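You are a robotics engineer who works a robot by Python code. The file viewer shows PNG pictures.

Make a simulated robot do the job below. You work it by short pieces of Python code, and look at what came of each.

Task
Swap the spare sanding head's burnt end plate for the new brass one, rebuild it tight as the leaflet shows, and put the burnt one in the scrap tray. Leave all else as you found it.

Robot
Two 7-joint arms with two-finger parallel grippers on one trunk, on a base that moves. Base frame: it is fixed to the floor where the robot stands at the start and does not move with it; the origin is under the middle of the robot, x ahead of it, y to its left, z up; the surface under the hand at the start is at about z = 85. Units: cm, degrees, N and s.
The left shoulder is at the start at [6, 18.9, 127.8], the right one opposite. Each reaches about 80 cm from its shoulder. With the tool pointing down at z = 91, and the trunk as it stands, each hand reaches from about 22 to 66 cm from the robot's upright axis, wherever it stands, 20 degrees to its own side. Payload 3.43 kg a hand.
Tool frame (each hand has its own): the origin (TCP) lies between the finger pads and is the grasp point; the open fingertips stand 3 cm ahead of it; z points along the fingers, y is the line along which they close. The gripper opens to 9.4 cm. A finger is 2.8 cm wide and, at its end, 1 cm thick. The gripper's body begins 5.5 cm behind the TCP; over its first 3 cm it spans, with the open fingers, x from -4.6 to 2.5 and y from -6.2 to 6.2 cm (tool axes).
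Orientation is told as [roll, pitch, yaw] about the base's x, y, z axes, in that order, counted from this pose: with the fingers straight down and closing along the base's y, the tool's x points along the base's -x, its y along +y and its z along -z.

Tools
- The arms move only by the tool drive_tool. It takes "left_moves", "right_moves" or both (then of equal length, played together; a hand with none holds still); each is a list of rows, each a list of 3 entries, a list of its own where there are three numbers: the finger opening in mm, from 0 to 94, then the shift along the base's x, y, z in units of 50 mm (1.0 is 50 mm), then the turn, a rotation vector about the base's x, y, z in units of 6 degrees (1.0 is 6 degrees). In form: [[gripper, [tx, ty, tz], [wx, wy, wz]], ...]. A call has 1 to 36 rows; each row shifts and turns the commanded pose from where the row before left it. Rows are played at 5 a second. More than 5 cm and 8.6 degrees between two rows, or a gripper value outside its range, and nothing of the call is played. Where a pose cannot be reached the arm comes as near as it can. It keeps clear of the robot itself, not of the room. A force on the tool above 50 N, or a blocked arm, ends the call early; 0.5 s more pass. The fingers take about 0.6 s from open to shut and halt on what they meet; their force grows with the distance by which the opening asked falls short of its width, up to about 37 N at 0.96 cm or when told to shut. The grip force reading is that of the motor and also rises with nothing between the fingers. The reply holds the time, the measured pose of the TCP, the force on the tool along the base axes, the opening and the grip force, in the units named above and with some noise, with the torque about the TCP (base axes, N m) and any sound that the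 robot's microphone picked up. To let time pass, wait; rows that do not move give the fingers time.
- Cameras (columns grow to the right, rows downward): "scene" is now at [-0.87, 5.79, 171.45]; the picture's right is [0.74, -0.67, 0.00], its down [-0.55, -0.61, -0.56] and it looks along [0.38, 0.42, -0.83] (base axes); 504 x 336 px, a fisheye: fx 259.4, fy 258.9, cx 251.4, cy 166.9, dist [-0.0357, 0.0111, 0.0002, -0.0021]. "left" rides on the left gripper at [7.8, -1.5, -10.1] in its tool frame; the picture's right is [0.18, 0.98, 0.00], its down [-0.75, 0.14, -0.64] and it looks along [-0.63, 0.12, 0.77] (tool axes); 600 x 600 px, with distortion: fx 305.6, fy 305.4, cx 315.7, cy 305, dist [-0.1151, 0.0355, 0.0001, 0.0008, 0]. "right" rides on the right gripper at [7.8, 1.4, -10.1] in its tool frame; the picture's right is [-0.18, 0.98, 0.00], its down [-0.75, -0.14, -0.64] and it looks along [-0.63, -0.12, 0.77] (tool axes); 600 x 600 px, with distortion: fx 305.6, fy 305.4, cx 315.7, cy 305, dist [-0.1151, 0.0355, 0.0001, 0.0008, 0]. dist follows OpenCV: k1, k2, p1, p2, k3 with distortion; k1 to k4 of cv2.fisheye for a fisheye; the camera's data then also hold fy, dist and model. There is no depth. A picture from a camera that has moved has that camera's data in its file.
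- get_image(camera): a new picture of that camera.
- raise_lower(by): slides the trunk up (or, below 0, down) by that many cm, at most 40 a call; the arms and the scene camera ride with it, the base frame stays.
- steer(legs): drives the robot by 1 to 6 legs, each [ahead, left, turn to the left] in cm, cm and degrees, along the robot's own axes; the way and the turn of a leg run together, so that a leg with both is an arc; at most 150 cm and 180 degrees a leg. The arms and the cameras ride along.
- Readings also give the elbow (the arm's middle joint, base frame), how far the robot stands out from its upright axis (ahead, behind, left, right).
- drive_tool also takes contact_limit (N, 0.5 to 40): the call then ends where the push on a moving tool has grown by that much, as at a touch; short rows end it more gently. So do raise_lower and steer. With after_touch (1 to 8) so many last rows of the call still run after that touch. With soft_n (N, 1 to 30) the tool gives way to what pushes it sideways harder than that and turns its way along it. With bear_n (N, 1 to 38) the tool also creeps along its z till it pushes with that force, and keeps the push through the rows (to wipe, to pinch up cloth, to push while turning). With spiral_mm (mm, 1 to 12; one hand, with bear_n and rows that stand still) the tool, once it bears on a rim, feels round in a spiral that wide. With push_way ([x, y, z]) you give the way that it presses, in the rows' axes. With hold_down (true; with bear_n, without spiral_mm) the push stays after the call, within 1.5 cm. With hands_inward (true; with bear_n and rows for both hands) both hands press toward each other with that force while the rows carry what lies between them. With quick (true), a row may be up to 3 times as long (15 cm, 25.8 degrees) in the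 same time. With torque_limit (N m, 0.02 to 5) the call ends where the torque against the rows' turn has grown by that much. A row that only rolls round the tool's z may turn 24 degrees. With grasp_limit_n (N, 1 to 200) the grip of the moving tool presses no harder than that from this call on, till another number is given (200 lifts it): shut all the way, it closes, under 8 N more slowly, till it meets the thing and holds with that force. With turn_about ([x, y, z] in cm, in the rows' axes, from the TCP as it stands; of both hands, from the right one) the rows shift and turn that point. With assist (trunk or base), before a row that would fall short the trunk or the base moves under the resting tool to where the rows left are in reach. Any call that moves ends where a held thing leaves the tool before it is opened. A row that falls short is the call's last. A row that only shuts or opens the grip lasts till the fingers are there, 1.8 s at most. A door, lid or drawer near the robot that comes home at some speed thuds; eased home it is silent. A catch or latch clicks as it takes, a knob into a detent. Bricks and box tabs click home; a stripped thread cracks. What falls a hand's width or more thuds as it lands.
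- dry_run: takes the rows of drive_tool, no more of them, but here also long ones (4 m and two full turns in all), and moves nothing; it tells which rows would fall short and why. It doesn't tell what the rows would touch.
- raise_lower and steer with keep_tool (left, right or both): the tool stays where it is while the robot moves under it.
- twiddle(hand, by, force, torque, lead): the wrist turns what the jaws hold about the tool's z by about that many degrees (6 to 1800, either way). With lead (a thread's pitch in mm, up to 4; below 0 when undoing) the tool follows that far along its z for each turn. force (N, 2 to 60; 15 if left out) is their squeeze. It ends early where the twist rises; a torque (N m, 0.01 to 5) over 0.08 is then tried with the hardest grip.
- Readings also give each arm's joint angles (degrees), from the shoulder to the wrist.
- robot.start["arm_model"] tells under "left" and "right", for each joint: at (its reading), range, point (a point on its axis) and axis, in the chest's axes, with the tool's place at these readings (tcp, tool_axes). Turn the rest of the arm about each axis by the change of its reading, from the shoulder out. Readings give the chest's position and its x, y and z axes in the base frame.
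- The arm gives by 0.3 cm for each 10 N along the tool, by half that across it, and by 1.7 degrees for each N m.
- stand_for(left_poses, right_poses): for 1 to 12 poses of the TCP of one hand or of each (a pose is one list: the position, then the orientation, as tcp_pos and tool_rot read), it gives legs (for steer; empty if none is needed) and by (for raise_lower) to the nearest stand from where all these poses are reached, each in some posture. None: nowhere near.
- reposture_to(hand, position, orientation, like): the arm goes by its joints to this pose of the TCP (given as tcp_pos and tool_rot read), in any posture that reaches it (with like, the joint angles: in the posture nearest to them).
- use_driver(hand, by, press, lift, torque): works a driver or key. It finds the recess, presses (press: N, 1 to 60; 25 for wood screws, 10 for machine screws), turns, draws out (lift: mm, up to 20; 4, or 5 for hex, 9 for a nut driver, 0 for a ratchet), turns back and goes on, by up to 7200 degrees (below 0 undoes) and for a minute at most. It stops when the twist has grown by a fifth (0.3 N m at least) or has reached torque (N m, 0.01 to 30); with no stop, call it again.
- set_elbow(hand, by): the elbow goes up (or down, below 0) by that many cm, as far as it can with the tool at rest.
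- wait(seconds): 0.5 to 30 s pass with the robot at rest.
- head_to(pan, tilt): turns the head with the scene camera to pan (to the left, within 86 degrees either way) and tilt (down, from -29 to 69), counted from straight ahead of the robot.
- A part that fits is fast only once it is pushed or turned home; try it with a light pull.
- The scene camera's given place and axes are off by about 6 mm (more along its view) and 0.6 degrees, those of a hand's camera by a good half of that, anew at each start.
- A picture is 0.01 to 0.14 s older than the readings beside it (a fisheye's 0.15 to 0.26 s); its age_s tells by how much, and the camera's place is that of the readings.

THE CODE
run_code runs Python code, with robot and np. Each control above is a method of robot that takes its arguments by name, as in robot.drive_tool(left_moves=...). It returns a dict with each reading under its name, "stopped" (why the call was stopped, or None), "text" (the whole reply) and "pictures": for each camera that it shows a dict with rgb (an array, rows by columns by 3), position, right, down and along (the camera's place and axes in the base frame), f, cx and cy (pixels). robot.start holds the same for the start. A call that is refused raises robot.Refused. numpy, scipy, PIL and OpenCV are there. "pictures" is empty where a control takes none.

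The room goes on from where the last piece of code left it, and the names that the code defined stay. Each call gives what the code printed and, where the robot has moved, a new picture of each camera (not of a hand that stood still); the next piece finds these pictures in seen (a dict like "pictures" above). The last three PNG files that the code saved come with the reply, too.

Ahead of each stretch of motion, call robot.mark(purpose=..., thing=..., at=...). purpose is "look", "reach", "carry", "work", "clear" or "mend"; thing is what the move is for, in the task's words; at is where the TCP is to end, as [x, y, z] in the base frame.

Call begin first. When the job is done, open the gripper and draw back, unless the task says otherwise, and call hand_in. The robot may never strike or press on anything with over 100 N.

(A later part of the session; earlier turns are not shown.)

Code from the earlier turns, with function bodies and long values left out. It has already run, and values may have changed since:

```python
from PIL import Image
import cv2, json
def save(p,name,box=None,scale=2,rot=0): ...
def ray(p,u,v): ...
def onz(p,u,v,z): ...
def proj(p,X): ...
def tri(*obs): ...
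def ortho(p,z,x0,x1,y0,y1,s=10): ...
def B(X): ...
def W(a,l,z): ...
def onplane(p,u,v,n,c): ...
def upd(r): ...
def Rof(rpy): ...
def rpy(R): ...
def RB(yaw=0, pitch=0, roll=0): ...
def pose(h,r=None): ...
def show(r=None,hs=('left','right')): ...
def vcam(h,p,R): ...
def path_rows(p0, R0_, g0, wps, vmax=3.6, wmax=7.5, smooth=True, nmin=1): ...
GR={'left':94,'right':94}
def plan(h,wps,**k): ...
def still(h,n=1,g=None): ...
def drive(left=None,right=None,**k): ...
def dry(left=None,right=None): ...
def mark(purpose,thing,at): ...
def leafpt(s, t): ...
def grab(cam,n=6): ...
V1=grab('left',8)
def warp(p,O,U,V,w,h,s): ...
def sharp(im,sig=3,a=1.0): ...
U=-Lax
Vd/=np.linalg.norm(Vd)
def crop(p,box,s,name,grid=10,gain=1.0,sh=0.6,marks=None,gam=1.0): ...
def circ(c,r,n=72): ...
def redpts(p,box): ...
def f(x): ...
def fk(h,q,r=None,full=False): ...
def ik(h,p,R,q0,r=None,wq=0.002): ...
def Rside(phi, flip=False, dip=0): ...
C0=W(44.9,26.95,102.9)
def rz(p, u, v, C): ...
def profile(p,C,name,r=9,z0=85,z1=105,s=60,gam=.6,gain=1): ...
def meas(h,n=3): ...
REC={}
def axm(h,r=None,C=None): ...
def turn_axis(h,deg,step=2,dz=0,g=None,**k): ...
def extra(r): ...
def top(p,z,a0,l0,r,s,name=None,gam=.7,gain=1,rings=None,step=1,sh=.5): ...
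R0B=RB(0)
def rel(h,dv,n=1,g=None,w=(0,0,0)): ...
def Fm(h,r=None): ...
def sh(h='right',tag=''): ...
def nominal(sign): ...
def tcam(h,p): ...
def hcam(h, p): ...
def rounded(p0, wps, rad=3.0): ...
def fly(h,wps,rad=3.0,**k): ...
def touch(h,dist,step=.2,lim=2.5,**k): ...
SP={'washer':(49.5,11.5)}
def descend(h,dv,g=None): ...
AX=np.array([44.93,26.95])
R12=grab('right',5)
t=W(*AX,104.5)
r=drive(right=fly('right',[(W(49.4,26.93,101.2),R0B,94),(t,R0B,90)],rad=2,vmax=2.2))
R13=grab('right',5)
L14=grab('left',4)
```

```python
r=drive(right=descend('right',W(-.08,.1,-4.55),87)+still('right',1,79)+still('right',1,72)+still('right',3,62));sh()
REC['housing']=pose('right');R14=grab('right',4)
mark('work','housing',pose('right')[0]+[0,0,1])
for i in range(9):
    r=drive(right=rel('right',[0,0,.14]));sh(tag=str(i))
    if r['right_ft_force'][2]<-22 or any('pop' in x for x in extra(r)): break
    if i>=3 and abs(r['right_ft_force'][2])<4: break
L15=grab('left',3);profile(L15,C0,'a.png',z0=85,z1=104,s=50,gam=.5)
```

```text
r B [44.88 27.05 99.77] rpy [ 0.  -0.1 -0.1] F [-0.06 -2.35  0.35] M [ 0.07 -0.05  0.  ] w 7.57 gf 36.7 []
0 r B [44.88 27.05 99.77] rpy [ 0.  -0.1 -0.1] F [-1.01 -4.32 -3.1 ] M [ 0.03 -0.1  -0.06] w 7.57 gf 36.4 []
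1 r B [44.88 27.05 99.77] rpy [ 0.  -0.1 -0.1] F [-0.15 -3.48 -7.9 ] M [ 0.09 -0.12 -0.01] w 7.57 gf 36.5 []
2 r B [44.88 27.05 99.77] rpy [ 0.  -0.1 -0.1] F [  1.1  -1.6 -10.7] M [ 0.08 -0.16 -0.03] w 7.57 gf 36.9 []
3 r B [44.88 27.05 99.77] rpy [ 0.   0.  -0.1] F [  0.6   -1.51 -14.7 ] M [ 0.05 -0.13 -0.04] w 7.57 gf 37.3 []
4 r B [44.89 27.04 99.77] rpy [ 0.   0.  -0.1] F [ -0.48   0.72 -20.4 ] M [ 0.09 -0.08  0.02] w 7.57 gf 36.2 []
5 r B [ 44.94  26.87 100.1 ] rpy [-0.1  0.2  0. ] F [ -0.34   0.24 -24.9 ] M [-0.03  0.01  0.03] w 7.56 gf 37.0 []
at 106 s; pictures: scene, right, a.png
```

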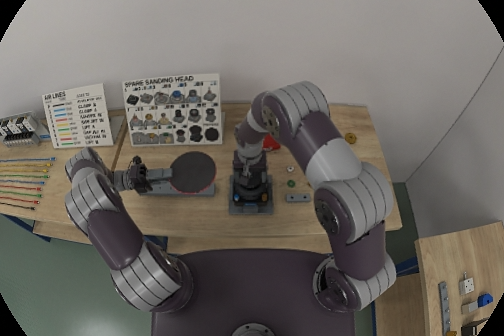

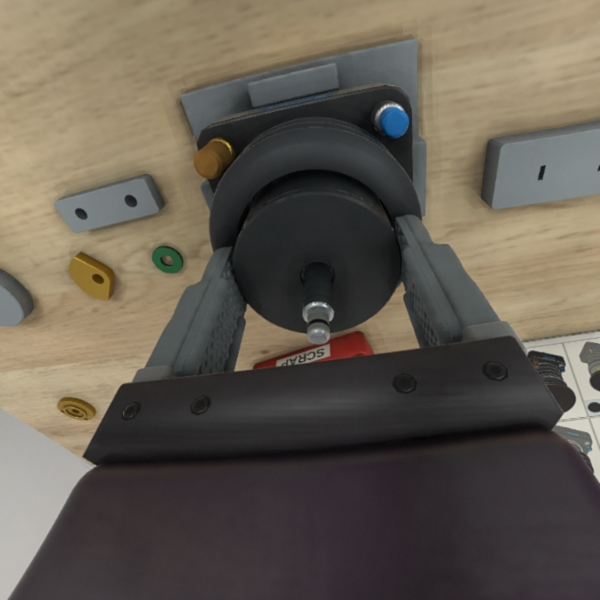

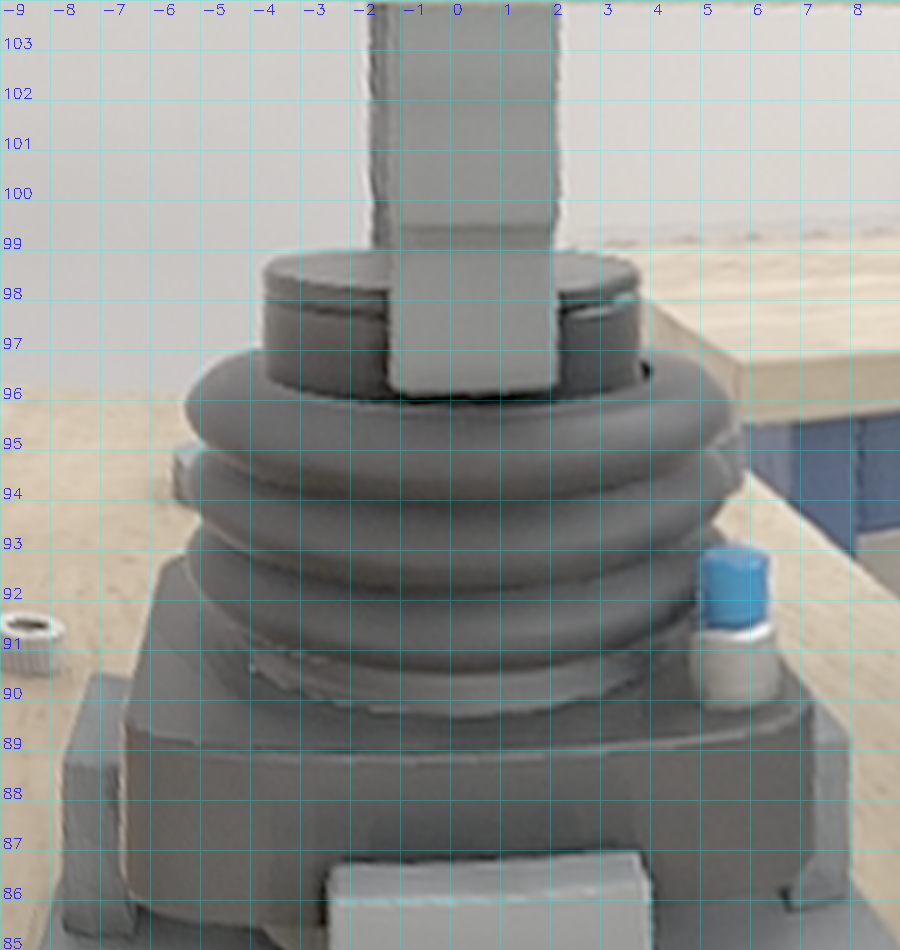

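```python
a=crop(L14,(80,30,310,220),4,None,20,gam=.55);b=crop(L15,(80,30,310,220),4,None,20,gam=.55)
g1=cv2.cvtColor(a,cv2.COLOR_RGB2GRAY);g2=cv2.cvtColor(b,cv2.COLOR_RGB2GRAY)
Image.fromarray(np.vstack([np.dstack([g1,g2,g2]),np.clip(128+4*(g2.astype(int)-g1),0,255).astype(np.uint8)[...,None].repeat(3,2)])).save('a.png')
Image.fromarray(sharp(warp(V1,leafpt(.49,.62),U,Vd,8,9,130),10)).save('b.png')
```

```text
at 106 s; pictures: a.png, b.png
```

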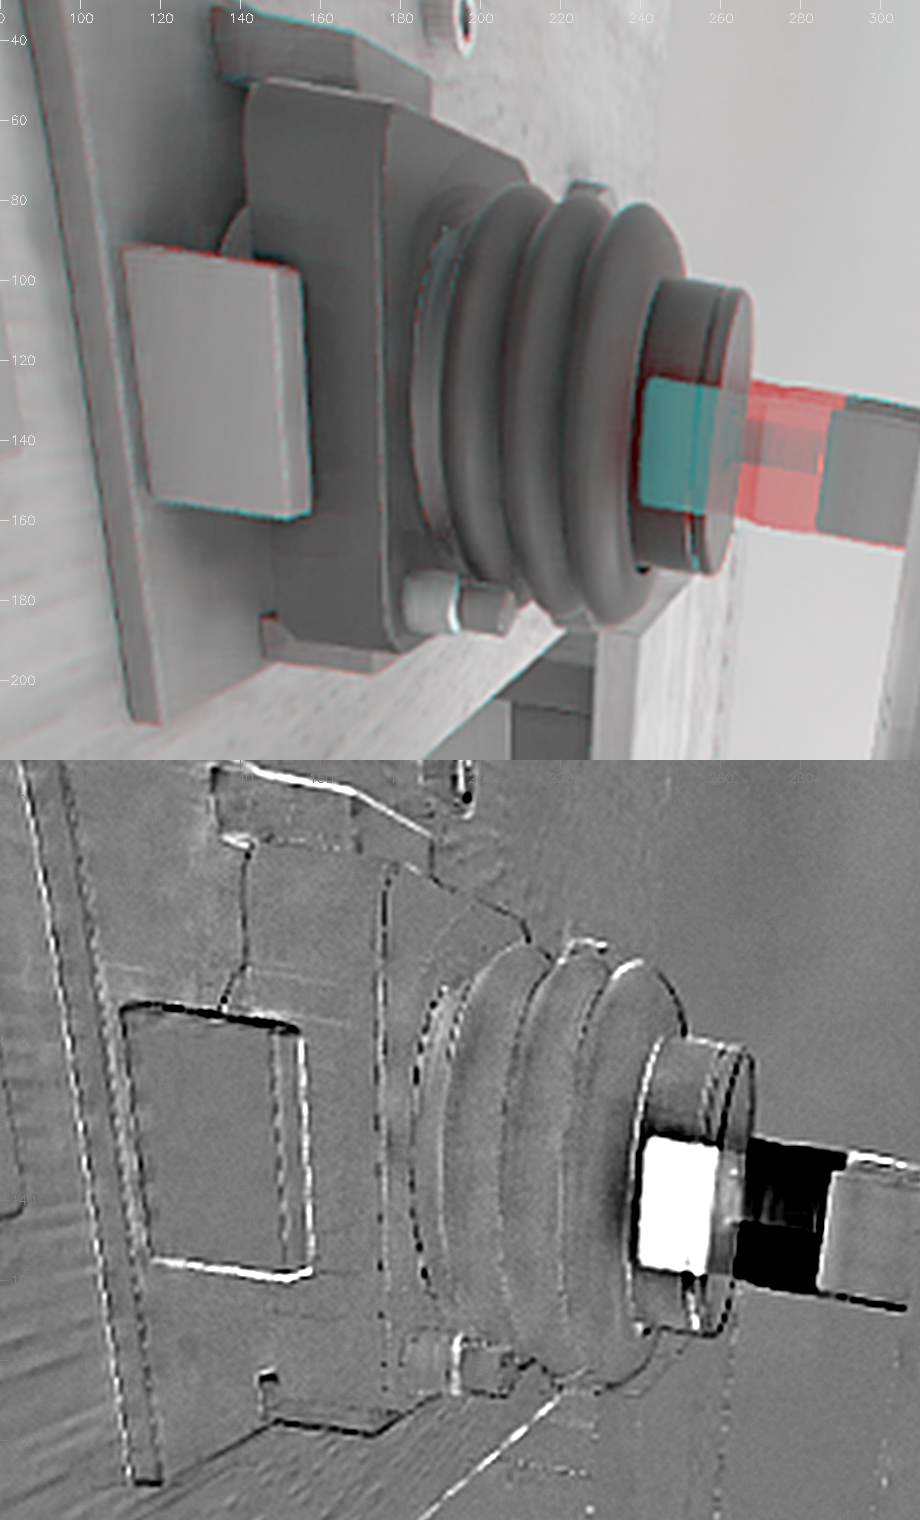

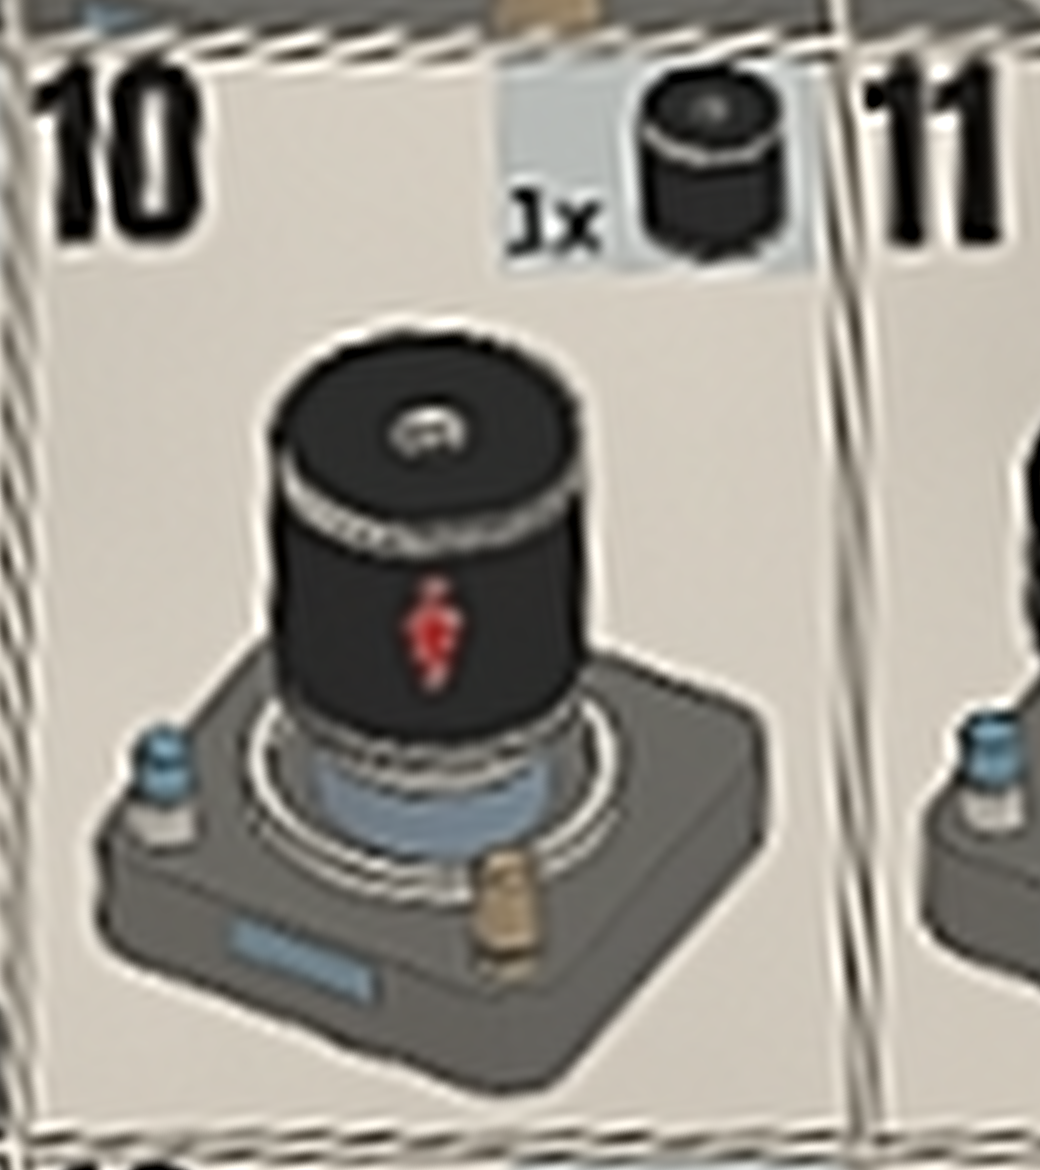

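```python
mark('work','housing',W(*AX,99.9))
r=drive(right=rel('right',[0,0,-.7],2));sh()
for i in range(4):
    r=drive(right=rel('right',[0,0,0],1,w=(0,0,1.5)));sh(tag=str(i))
    if abs(r['right_moment'][2])>1.3: break
```

```text
r B [ 44.98  26.85 100.06] rpy [ 0.   0.1 -0.1] F [ 0.72 -2.31 -5.4 ] M [0.05 0.18 0.02] w 7.55 gf 37.1 []
0 r B [ 44.97  26.85 100.06] rpy [-0.1 -0.2  1. ] F [ 1.35 -0.94 -3.7 ] M [ 0.02 -0.04 -0.38] w 7.55 gf 37.0 []
1 r B [ 44.97  26.85 100.06] rpy [ 0.  -0.2  2.3] F [ 1.7  -0.33 -3.4 ] M [ 0.03  0.02 -0.42] w 7.55 gf 36.5 []
2 r B [ 44.97  26.85 100.06] rpy [ 0.  -0.2  3.7] F [ 2.29 -0.45 -3.5 ] M [ 0.   -0.04 -0.38] w 7.55 gf 36.7 []
3 r B [ 44.97  26.85 100.06] rpy [ 0.  -0.2  5.3] F [ 2.59 -0.24 -3.3 ] M [ 0.03 -0.04 -0.41] w 7.55 gf 36.6 []
at 108 s; pictures: scene, right
```

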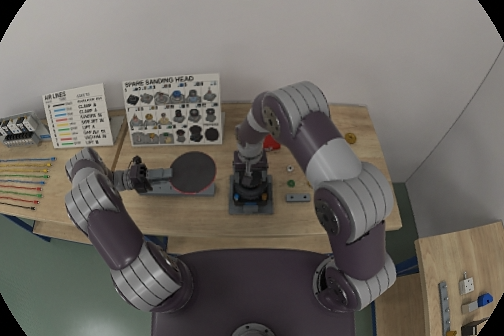

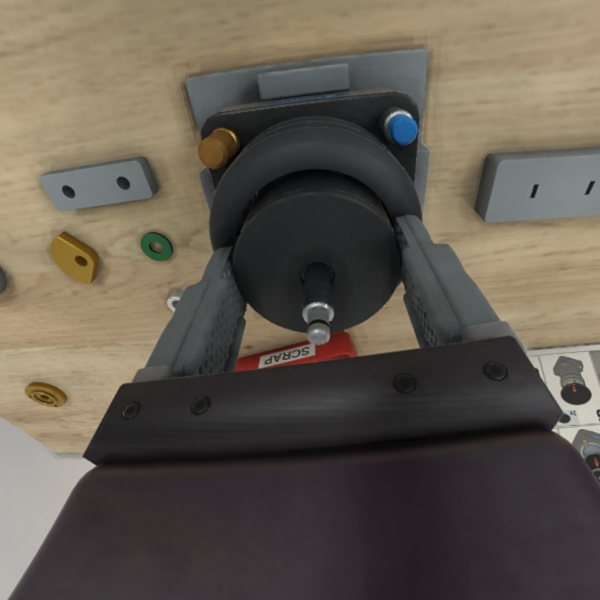

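```python
R15=grab('right',4)
a=top(R14,91.3,42,27,9,40,step=1,gam=.55);b=top(R15,91.3,42,27,9,40,step=1,gam=.55)
Image.fromarray(np.hstack([a,b])).save('a.png')
L16=grab('left',3)
a=crop(L15,(80,30,310,220),4,None,20,gam=.55);b=crop(L16,(80,30,310,220),4,None,20,gam=.55)
g1=cv2.cvtColor(a,cv2.COLOR_RGB2GRAY);g2=cv2.cvtColor(b,cv2.COLOR_RGB2GRAY)
Image.fromarray(np.dstack([g1,g2,g2])).save('b.png')
```

```text
at 108 s; pictures: a.png, b.png
```

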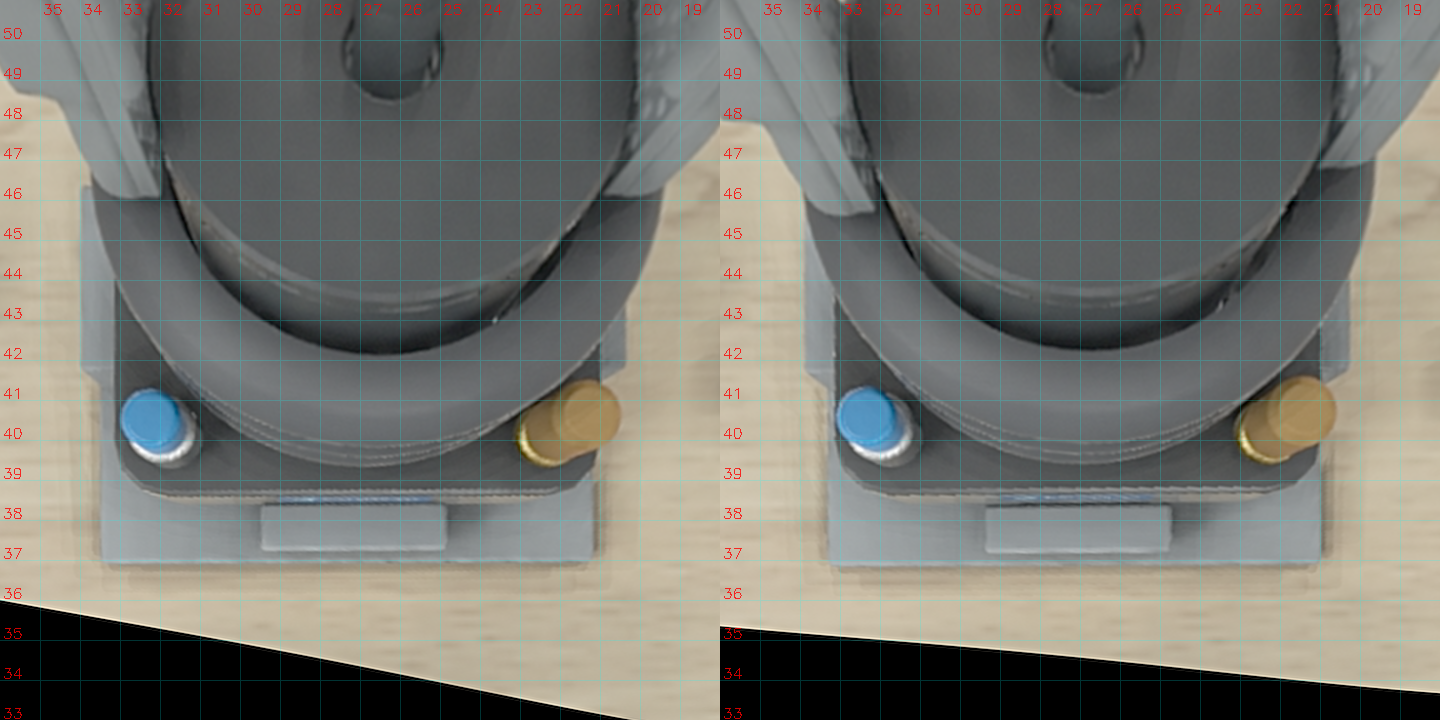

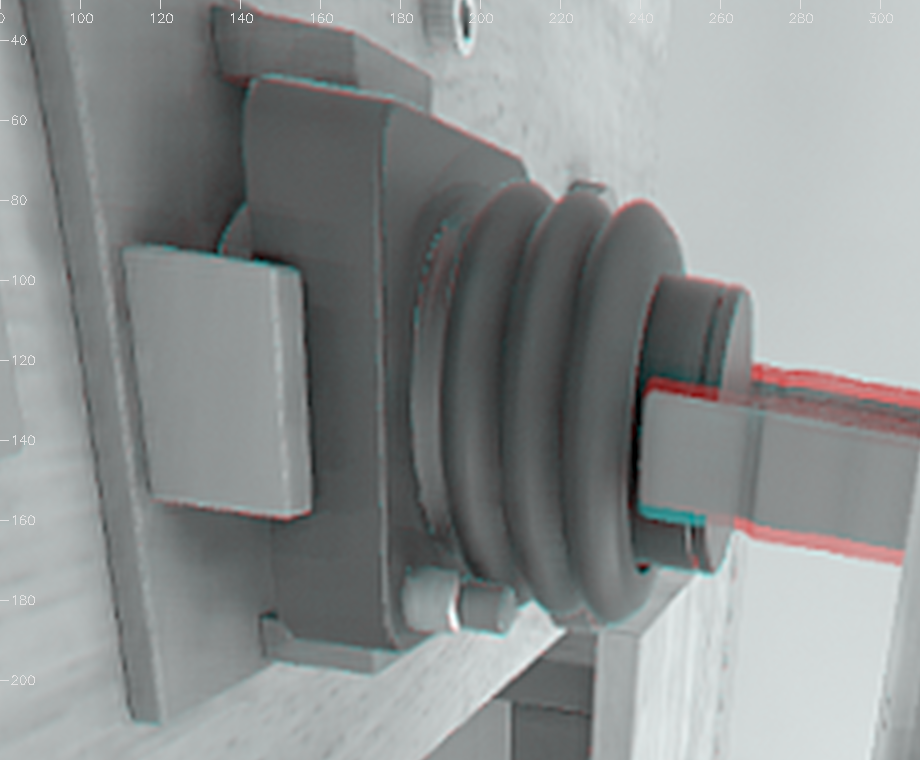

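```python
for i in range(8):
    r=drive(right=rel('right',[0,0,0],2,w=(0,0,8)),torque_limit=0.8);sh(tag=str(i))
    if r['stopped'] or extra(r) or r['right_ft_force'][2]>8: break
```

```text
0 r B [ 44.97  26.85 100.07] rpy [ 0.  -0.2 13.6] F [ 2.71 -3.28 -2.9 ] M [ 0.03 -0.04 -0.27] w 7.55 gf 36.7 []
1 r B [ 44.96  26.84 100.07] rpy [ 0.  -0.2 21.7] F [ 3.73 -3.14 -2.9 ] M [ 0.07 -0.04 -0.19] w 7.55 gf 36.9 []
2 r B [ 44.96  26.84 100.07] rpy [ 0.  -0.2 30.1] F [ 3.52 -4.23 -2.9 ] M [ 0.08 -0.05 -0.05] w 7.55 gf 36.4 []
3 r B [ 44.96  26.84 100.08] rpy [ 0.  -0.1 37.9] F [ 3.24 -4.13 -2.1 ] M [ 0.04 -0.01 -0.08] w 7.55 gf 36.7 []
4 r B [ 44.96  26.84 100.08] rpy [-0.1 -0.1 46.2] F [ 3.53 -3.92 -2.2 ] M [ 0.05 -0.05 -0.04] w 7.55 gf 36.8 []
5 r B [ 44.97  26.82 100.08] rpy [ 0.1 -0.3 53.9] F [ 2.76 -4.27 -3.3 ] M [ 0.02 -0.05 -0.06] w 7.55 gf 37.1 []
6 r B [ 44.97  26.82 100.09] rpy [ 0.  -0.2 62.1] F [ 3.54 -4.46 -2.4 ] M [-0.01 -0.07 -0.04] w 7.55 gf 36.9 []
7 r B [ 44.97  26.82 100.09] rpy [ 0.  -0.3 70. ] F [ 3.39 -4.29 -2.9 ] M [ 0.05 -0.07 -0.04] w 7.55 gf 37.1 []
at 114 s; pictures: scene, right
```

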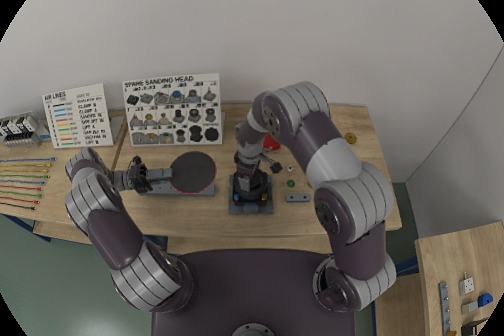

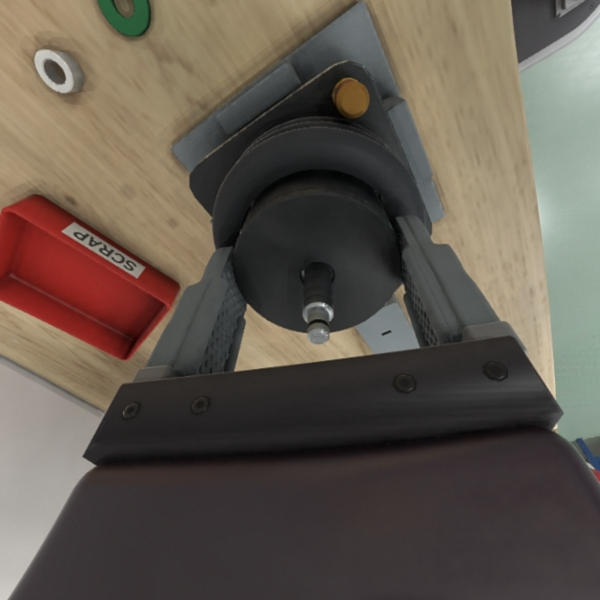

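```python
mark('work','housing',W(*AX,100.6))
r=drive(right=rel('right',W(.04,-.05,0)));sh()
r=upd(robot.twiddle(hand='right',by=-720,force=20,lead=-1.5));sh();print(r['text'])
```

```text
r B [ 44.97  26.82 100.09] rpy [ 0.  -0.3 70. ] F [ 2.49 -0.2  -4.5 ] M [ 0.01 -0.05  0.  ] w 7.55 gf 36.4 []
 r B [ 45.12  26.84 100.24] rpy [ 0.7  0.  70.1] F [ 0.16 -0.07 -0.21] M [-0.01 -0.04 -0.01] w 9.39 gf 0.1 ['fingers rolled: -720.0', 'strokes: 6']
clock: 171.5
left_tcp_pos: [19.81, 65.15, 104.54]
left_tool_rot: [90.0, 0.4, -152.0]
left_ft_force: [-0.1, 0.4, -0.8]
left_mean force: [-0.12, -0.06, -1.85]
left_moment: [0.14, 0.05, 0.06]
left_grip_width: 1.8
left_finger_force: 36.8
left_joint angles: [42.4, 65.7, 34.3, 57.5, -123.2, -102.7, -71.8]
left_elbow: [3.7, 71.03, 128.33]
right_tcp_pos: [32.58, 41.17, 100.24]
right_tool_rot: [0.7, 0.0, 91.0]
right_ft_force: [0.2, -1.9, -0.2]
right_mean force: [0.18, -0.01, -0.21]
right_moment: [0.0, -0.04, -0.01]
right_grip_width: 9.39
right_finger_force: 0.1
right_joint angles: [-27.1, 39.2, 30.3, 80.6, 1.0, 30.3, -44.0]
right_elbow: [21.53, 28.83, 142.41]
trunk travel left (down, up): [-85.3, 13.7]
robot x, y, heading: [-8.29, 24.92, 20.7]
stands out: [50.4, 26.2, 52.4, 27.5]
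chest position: [-8.25, 25.32, 127.99]
chest axes: [[0.9348, 0.3553, -0.002], [-0.3553, 0.9348, -0.0016], [0.0013, 0.0022, 1.0]]
head pan, tilt: [0.0, 58.0]
fingers rolled: -720.0
strokes: 6
at 172 s; pictures: scene, right
```

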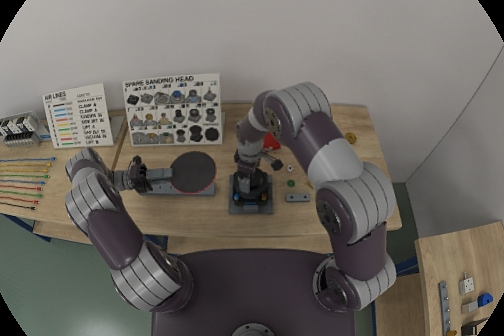

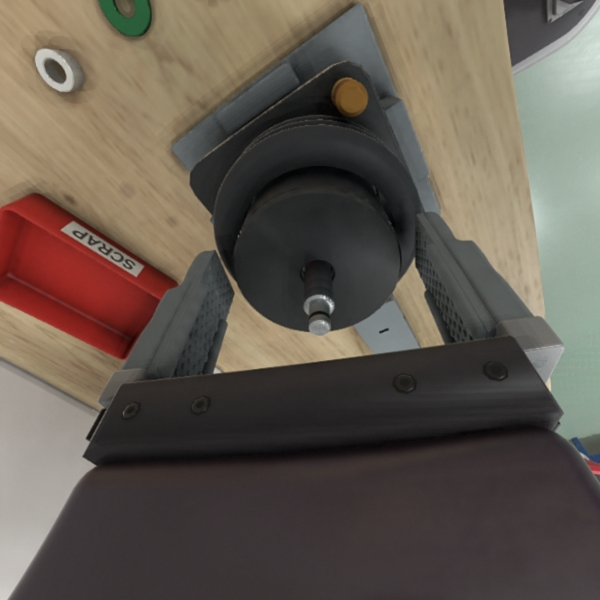

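```python
R16=grab('right',4);L17=grab('left',4)
a=top(hcam('right',R14),-1.25,0,0,4.5,70,step=1,gam=.55,rings=[(0,0,3.8)]);b=top(hcam('right',R16),-1.25,0,0,4.5,70,step=1,gam=.55,rings=[(0,0,3.8)])
Image.fromarray(np.hstack([a,b])).save('a.png')
a=crop(L14,(220,80,310,200),7,None,10,gam=.55);b=crop(L17,(220,80,310,200),7,None,10,gam=.55)
Image.fromarray(np.hstack([a,b])).save('b.png')
print(dry(right=[[88,[0,0,0],[0,0,-190/6]]]))
```

```text
every row is in reach
at 172 s; pictures: scene, a.png, b.png
```

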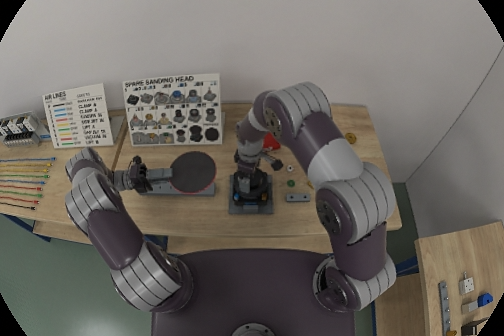

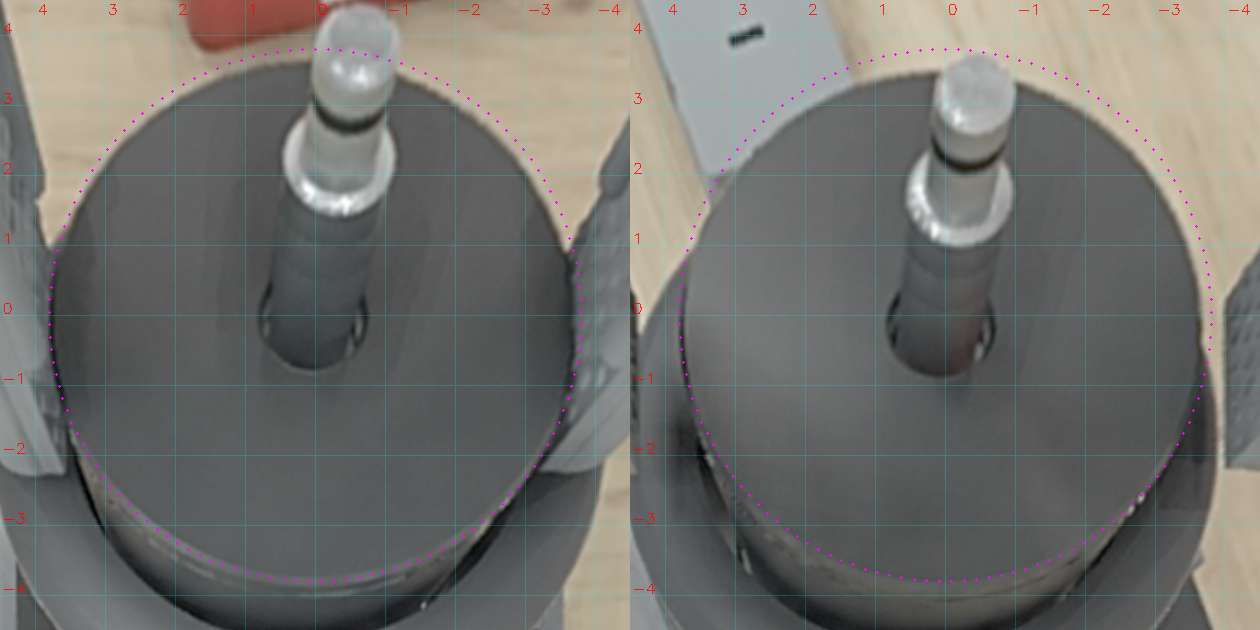

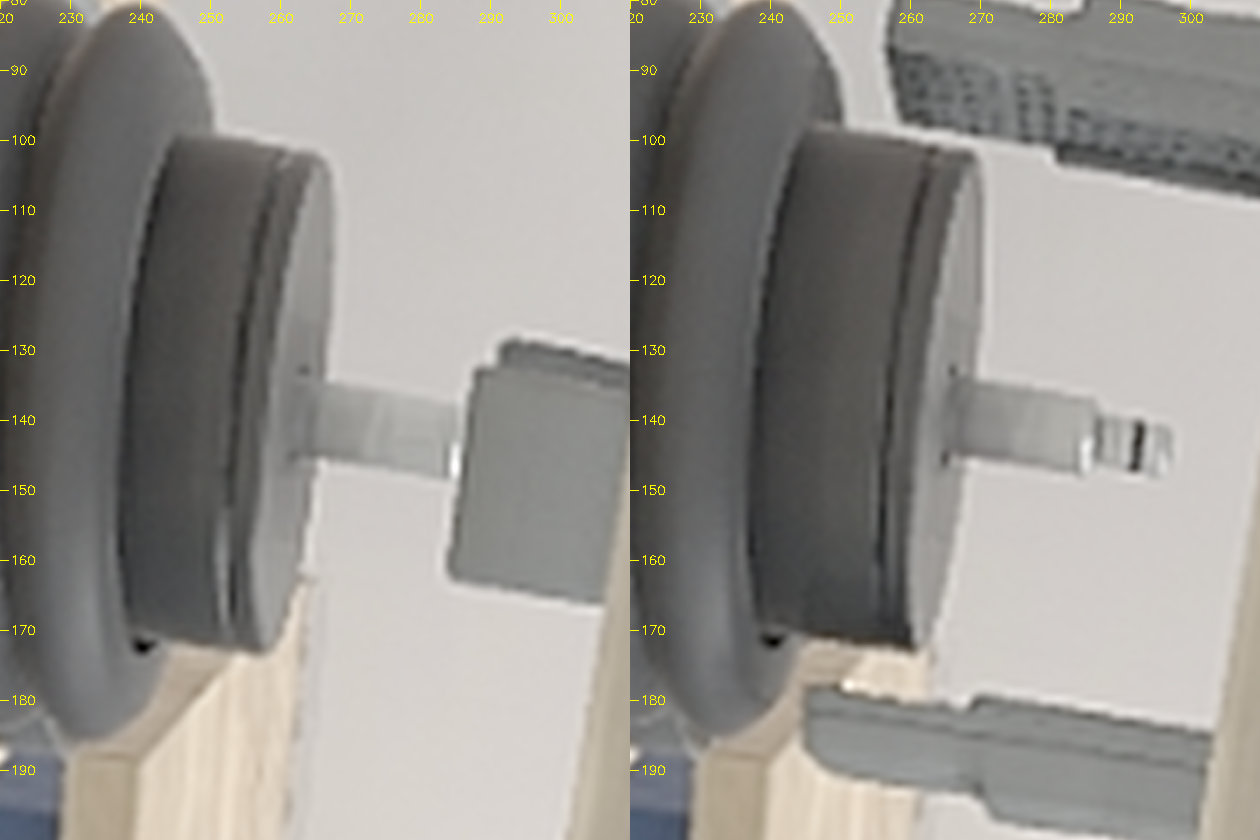

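```python
def roll(h,deg,g=None,step=22):
    n=max(1,int(np.ceil(abs(deg)/step)))+1;w=np.ones(n);w[0]=.55;w[-1]=.45;w/=w.sum()
    return [[GR[h] if g is None else g,[0,0,0],[0,0,float(deg*x/6)]] for x in w]
GR['right']=94
mark('work','housing',W(*AX,100.5))
r=drive(right=rel('right',W(-.05,.04,-.05),1,g=90,w=W(-.4,.1,0))+roll('right',-190,88)+still('right',1,78)+still('right',3,68));sh()
r=drive(right=rel('right',[0,0,.2])+still('right',2));sh()
TURN=790
if Fm('right')[2]<-3.5:
    r=drive(right=roll('right',150)+still('right',2));sh();TURN+=150
```

```text
r B [ 44.84  26.99 100.27] rpy [   0.6    0.1 -119.7] F [ 0.7  -0.89  0.13] M [ 0.05  0.01 -0.04] w 7.52 gf 28.6 []
 r B [ 44.84  26.99 100.27] rpy [   0.6    0.1 -119.7] F [ 0.38 -0.27 -2.82] M [ 0.08 -0.02 -0.02] w 7.52 gf 28.5 []
at 176 s; pictures: scene, right
```

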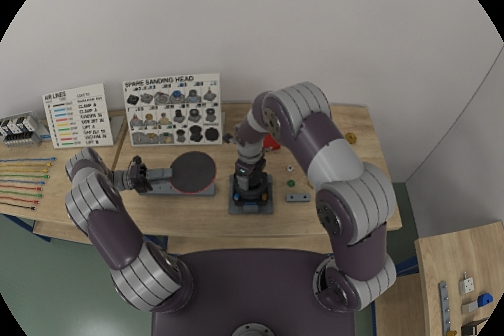

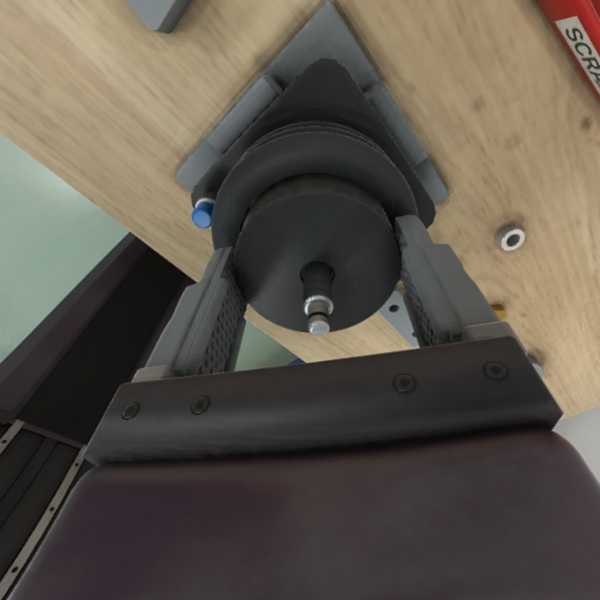

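```python
r=drive(right=roll('right',119.7)+still('right',2));sh();TURN+=120
r=drive(right=rel('right',[0,0,.25])+still('right',2));sh()
```

```text
r B [ 44.84  26.94 100.32] rpy [0.7 0.3 0.1] F [-0.95 -0.66 -3.45] M [ 0.03 -0.06 -0.01] w 7.52 gf 28.5 []
 r B [ 44.84  26.94 100.42] rpy [0.6 0.4 0.1] F [-0.57 -2.16 -9.56] M [ 0.07 -0.05  0.04] w 7.52 gf 28.8 []
at 179 s; pictures: scene, right
```

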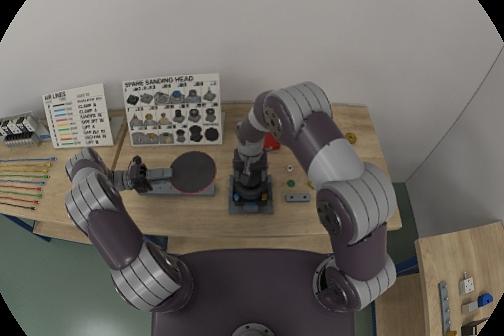

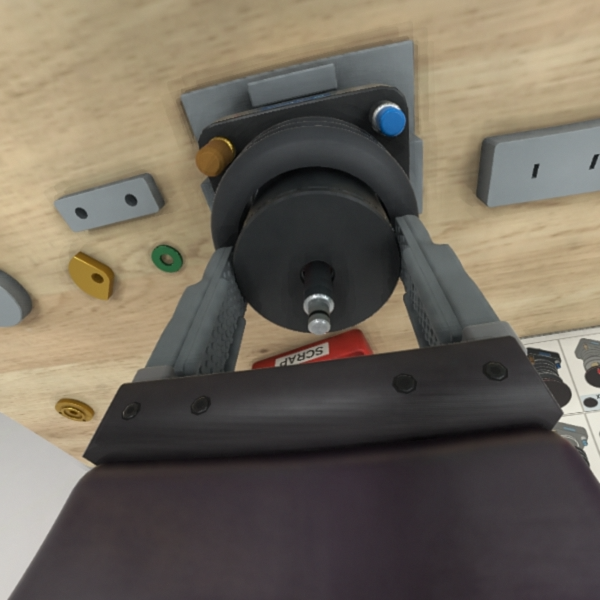

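```python
r=drive(right=rel('right',W(0,-.03,-.04),1,w=W(-.5,-.1,0))+roll('right',180)+still('right',2));sh();TURN+=180;print(TURN)
```

```text
r B [ 44.86  27.05 100.58] rpy [   0.2    0.  -179.9] F [ 0.23 -0.49 -4.09] M [ 0.02 -0.02  0.02] w 7.51 gf 28.2 []
1090
at 181 s; pictures: scene, right
```

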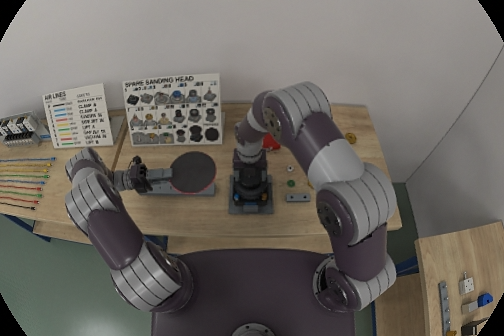

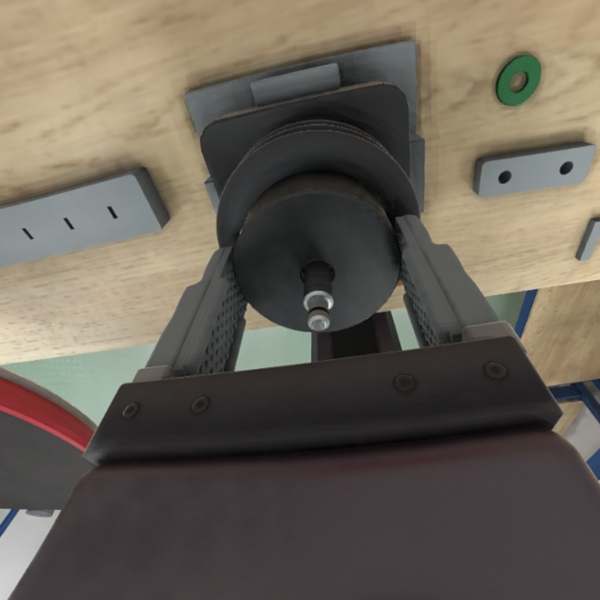

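```python
r=drive(right=rel('right',[0,0,.2])+still('right',2));sh()
```

```text
r B [ 44.87  27.11 100.81] rpy [   0.4    0.  -180.1] F [ 0.06 -0.3  -3.51] M [-0.02 -0.02  0.01] w 7.51 gf 27.4 []
at 182 s; pictures: scene
```

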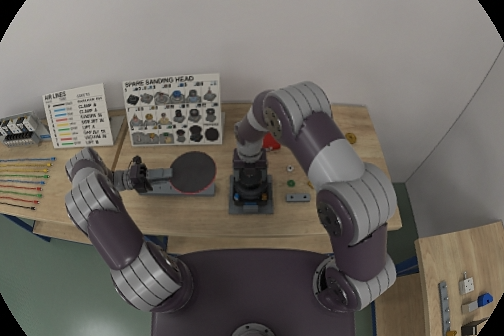

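```python
REC['housing_free']=pose('right');R17=grab('right',3)
mark('carry','housing',W(*AX,112.5))
r=drive(right=rel('right',[0,0,11.7],24),contact_limit=4);sh()
L18=grab('left',5);profile(L18,C0,'a.png',z0=88,z1=106,s=60,gam=.6)
```

```text
r B [ 44.9   27.03 112.72] rpy [   0.4    0.  -180.1] F [ 0.7  -0.69 -4.3 ] M [-0.01  0.    0.  ] w 7.51 gf 28.1 []
at 188 s; pictures: scene, right, a.png
```

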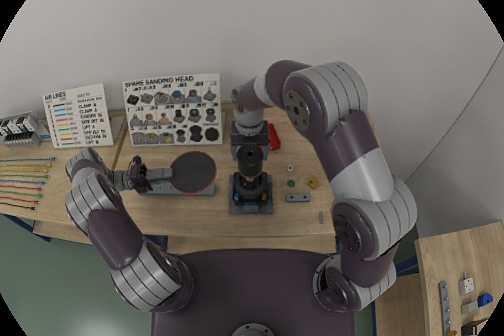

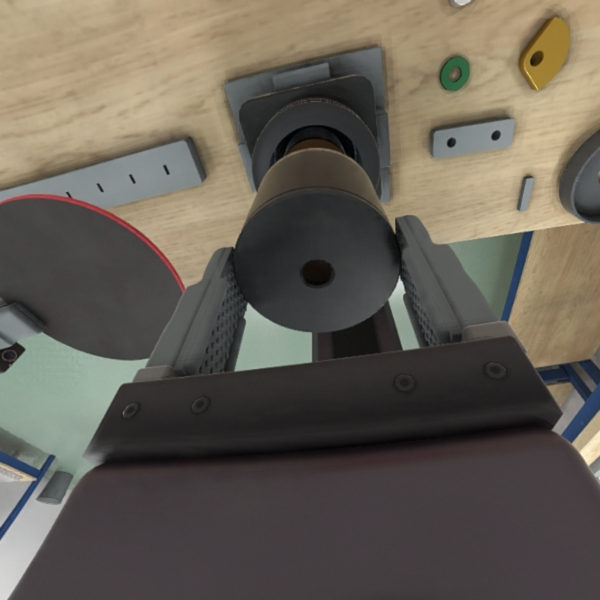

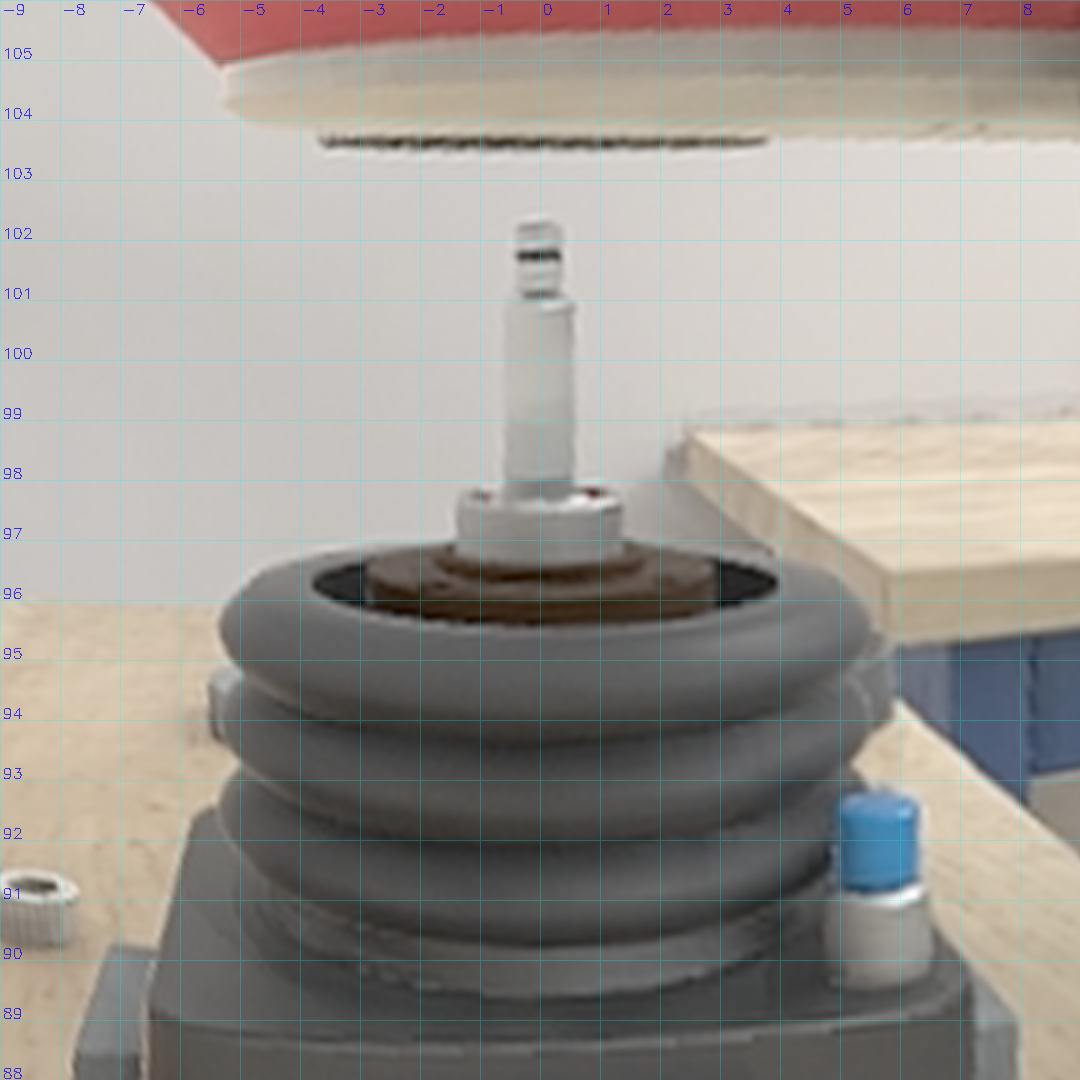

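```python
SP['housing']=(58.0,1.5)
mark('carry','housing',W(*SP['housing'],94.1))
wps=[(W(51,15,112.5),RB(145)),(W(56.5,4.5,108),RB(110)),(W(*SP['housing'],101),RB(94)),(W(*SP['housing'],94.9),RB(90))]
rows=plan('right',wps,wmax=7.6);print(dry(right=rows))
r=drive(right=rows);sh()
r=touch('right',1.4,lim=3);sh()
if r['stopped']:
    REC['housing_put']=pose('right')
    mark('clear','housing',W(*SP['housing'],99))
    r=drive(right=still('right',1,80)+still('right',1,88))
    mark('reach','bearing',W(*AX,100.2))
    r=drive(right=plan('right',[(W(*SP['housing'],98),RB(88),88),(W(55,7,104),RB(60),75),(W(49,19,107),RB(25),55),(W(*AX,106.5),R0B,42),(W(*AX,104),R0B,40)],wmax=7.6));sh()
    R18=grab('right',8)
    top(hcam('right',R18),96.55-pose('right')[0][2],0,0,4.5,120,'a.png',step=.5,gam=.5,rings=[(0,0,2.9)])
```

```text
every row is in reach
 r B [58.05  1.41 94.95] rpy [-0.1  0.3 90.1] F [ 0.37 -0.14 -4.5 ] M [-0.02  0.04 -0.01] w 7.51 gf 28.2 []
 r B [58.11  1.41 93.78] rpy [-0.1  0.3 90.1] F [-0.11 -0.28 -3.  ] M [-0.04 -0.04 -0.02] w 7.51 gf 28.3 ['stopped in row 7 (right hand): the force on the tool changed by as much as was asked; the commanded pose now l']
 r B [ 44.99  26.85 104.  ] rpy [-0.3 -0.5  0.1] F [-0.35 -0.08 -0.7 ] M [-0.03 -0.03  0.01] w 3.99 gf 0.0 []
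at 199 s; pictures: scene, right, a.png
```

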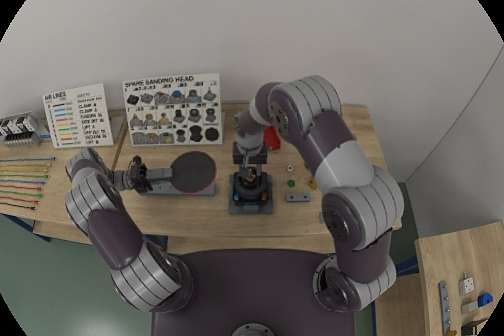

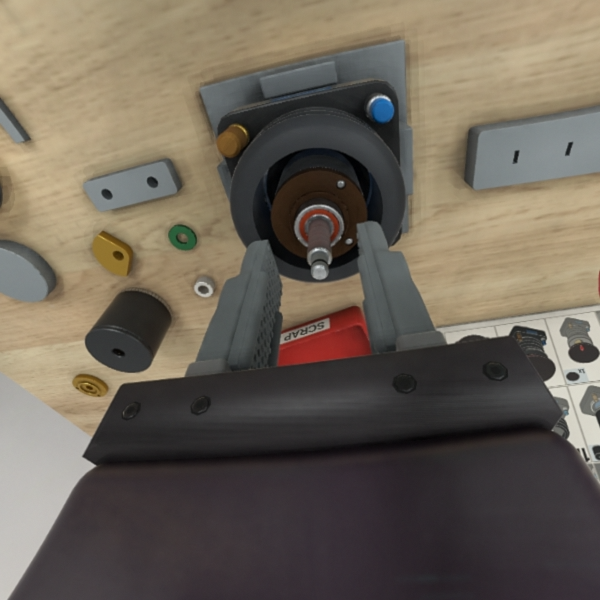

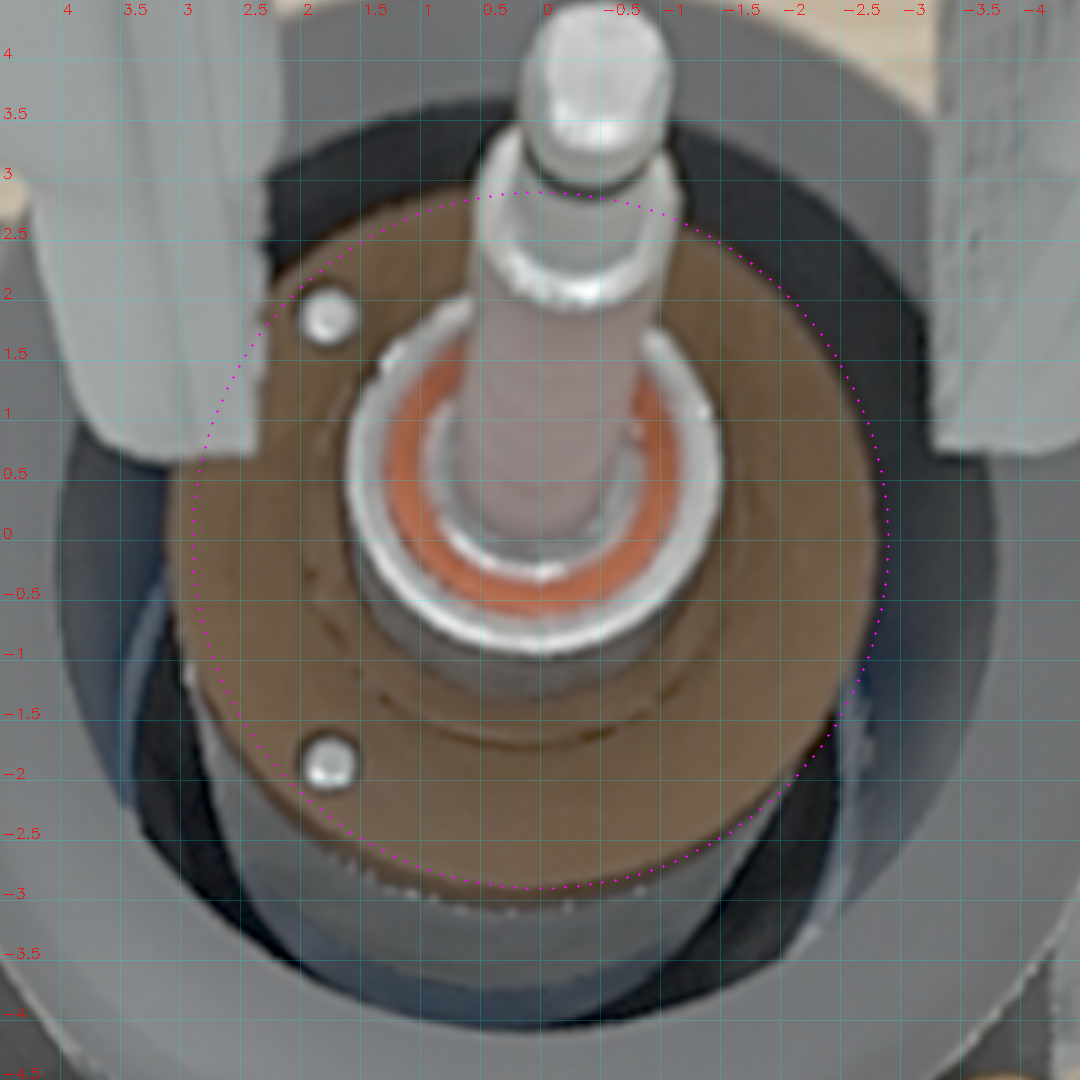

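```python
def tool2w(h,a,l,z): return pose(h)[1]@R0B.T@W(a,l,z)
r=drive(right=descend('right',tool2w('right',0,.14,-4.0),38)+still('right',1,31)+still('right',3,21));sh()
REC['bearing']=pose('right');R19=grab('right',3)
mark('carry','bearing',W(*AX,106.8))
r=drive(right=[[21,[0,0,z/5],[0,0,0]] for z in(.1,.15,.2,.25,.3)],contact_limit=4);sh()
L19=grab('left',5);profile(L19,C0,'a.png',r=7,z0=93,z1=104,s=80,gam=.6)
```

```text
r B [45.   26.95 99.88] rpy [0. 0. 0.] F [-0.3   0.19 -0.16] M [ 0.05 -0.04  0.01] w 3.47 gf 36.9 []
 r B [ 45.03  27.04 100.15] rpy [-0.1  0.   0. ] F [-0.57 -0.1  -2.  ] M [-0.   -0.01 -0.03] w 3.47 gf 36.5 ['stopped in row 5 (right hand): the force on the tool changed by as much as was asked; the commanded pose now l']
at 203 s; pictures: scene, right, a.png
```

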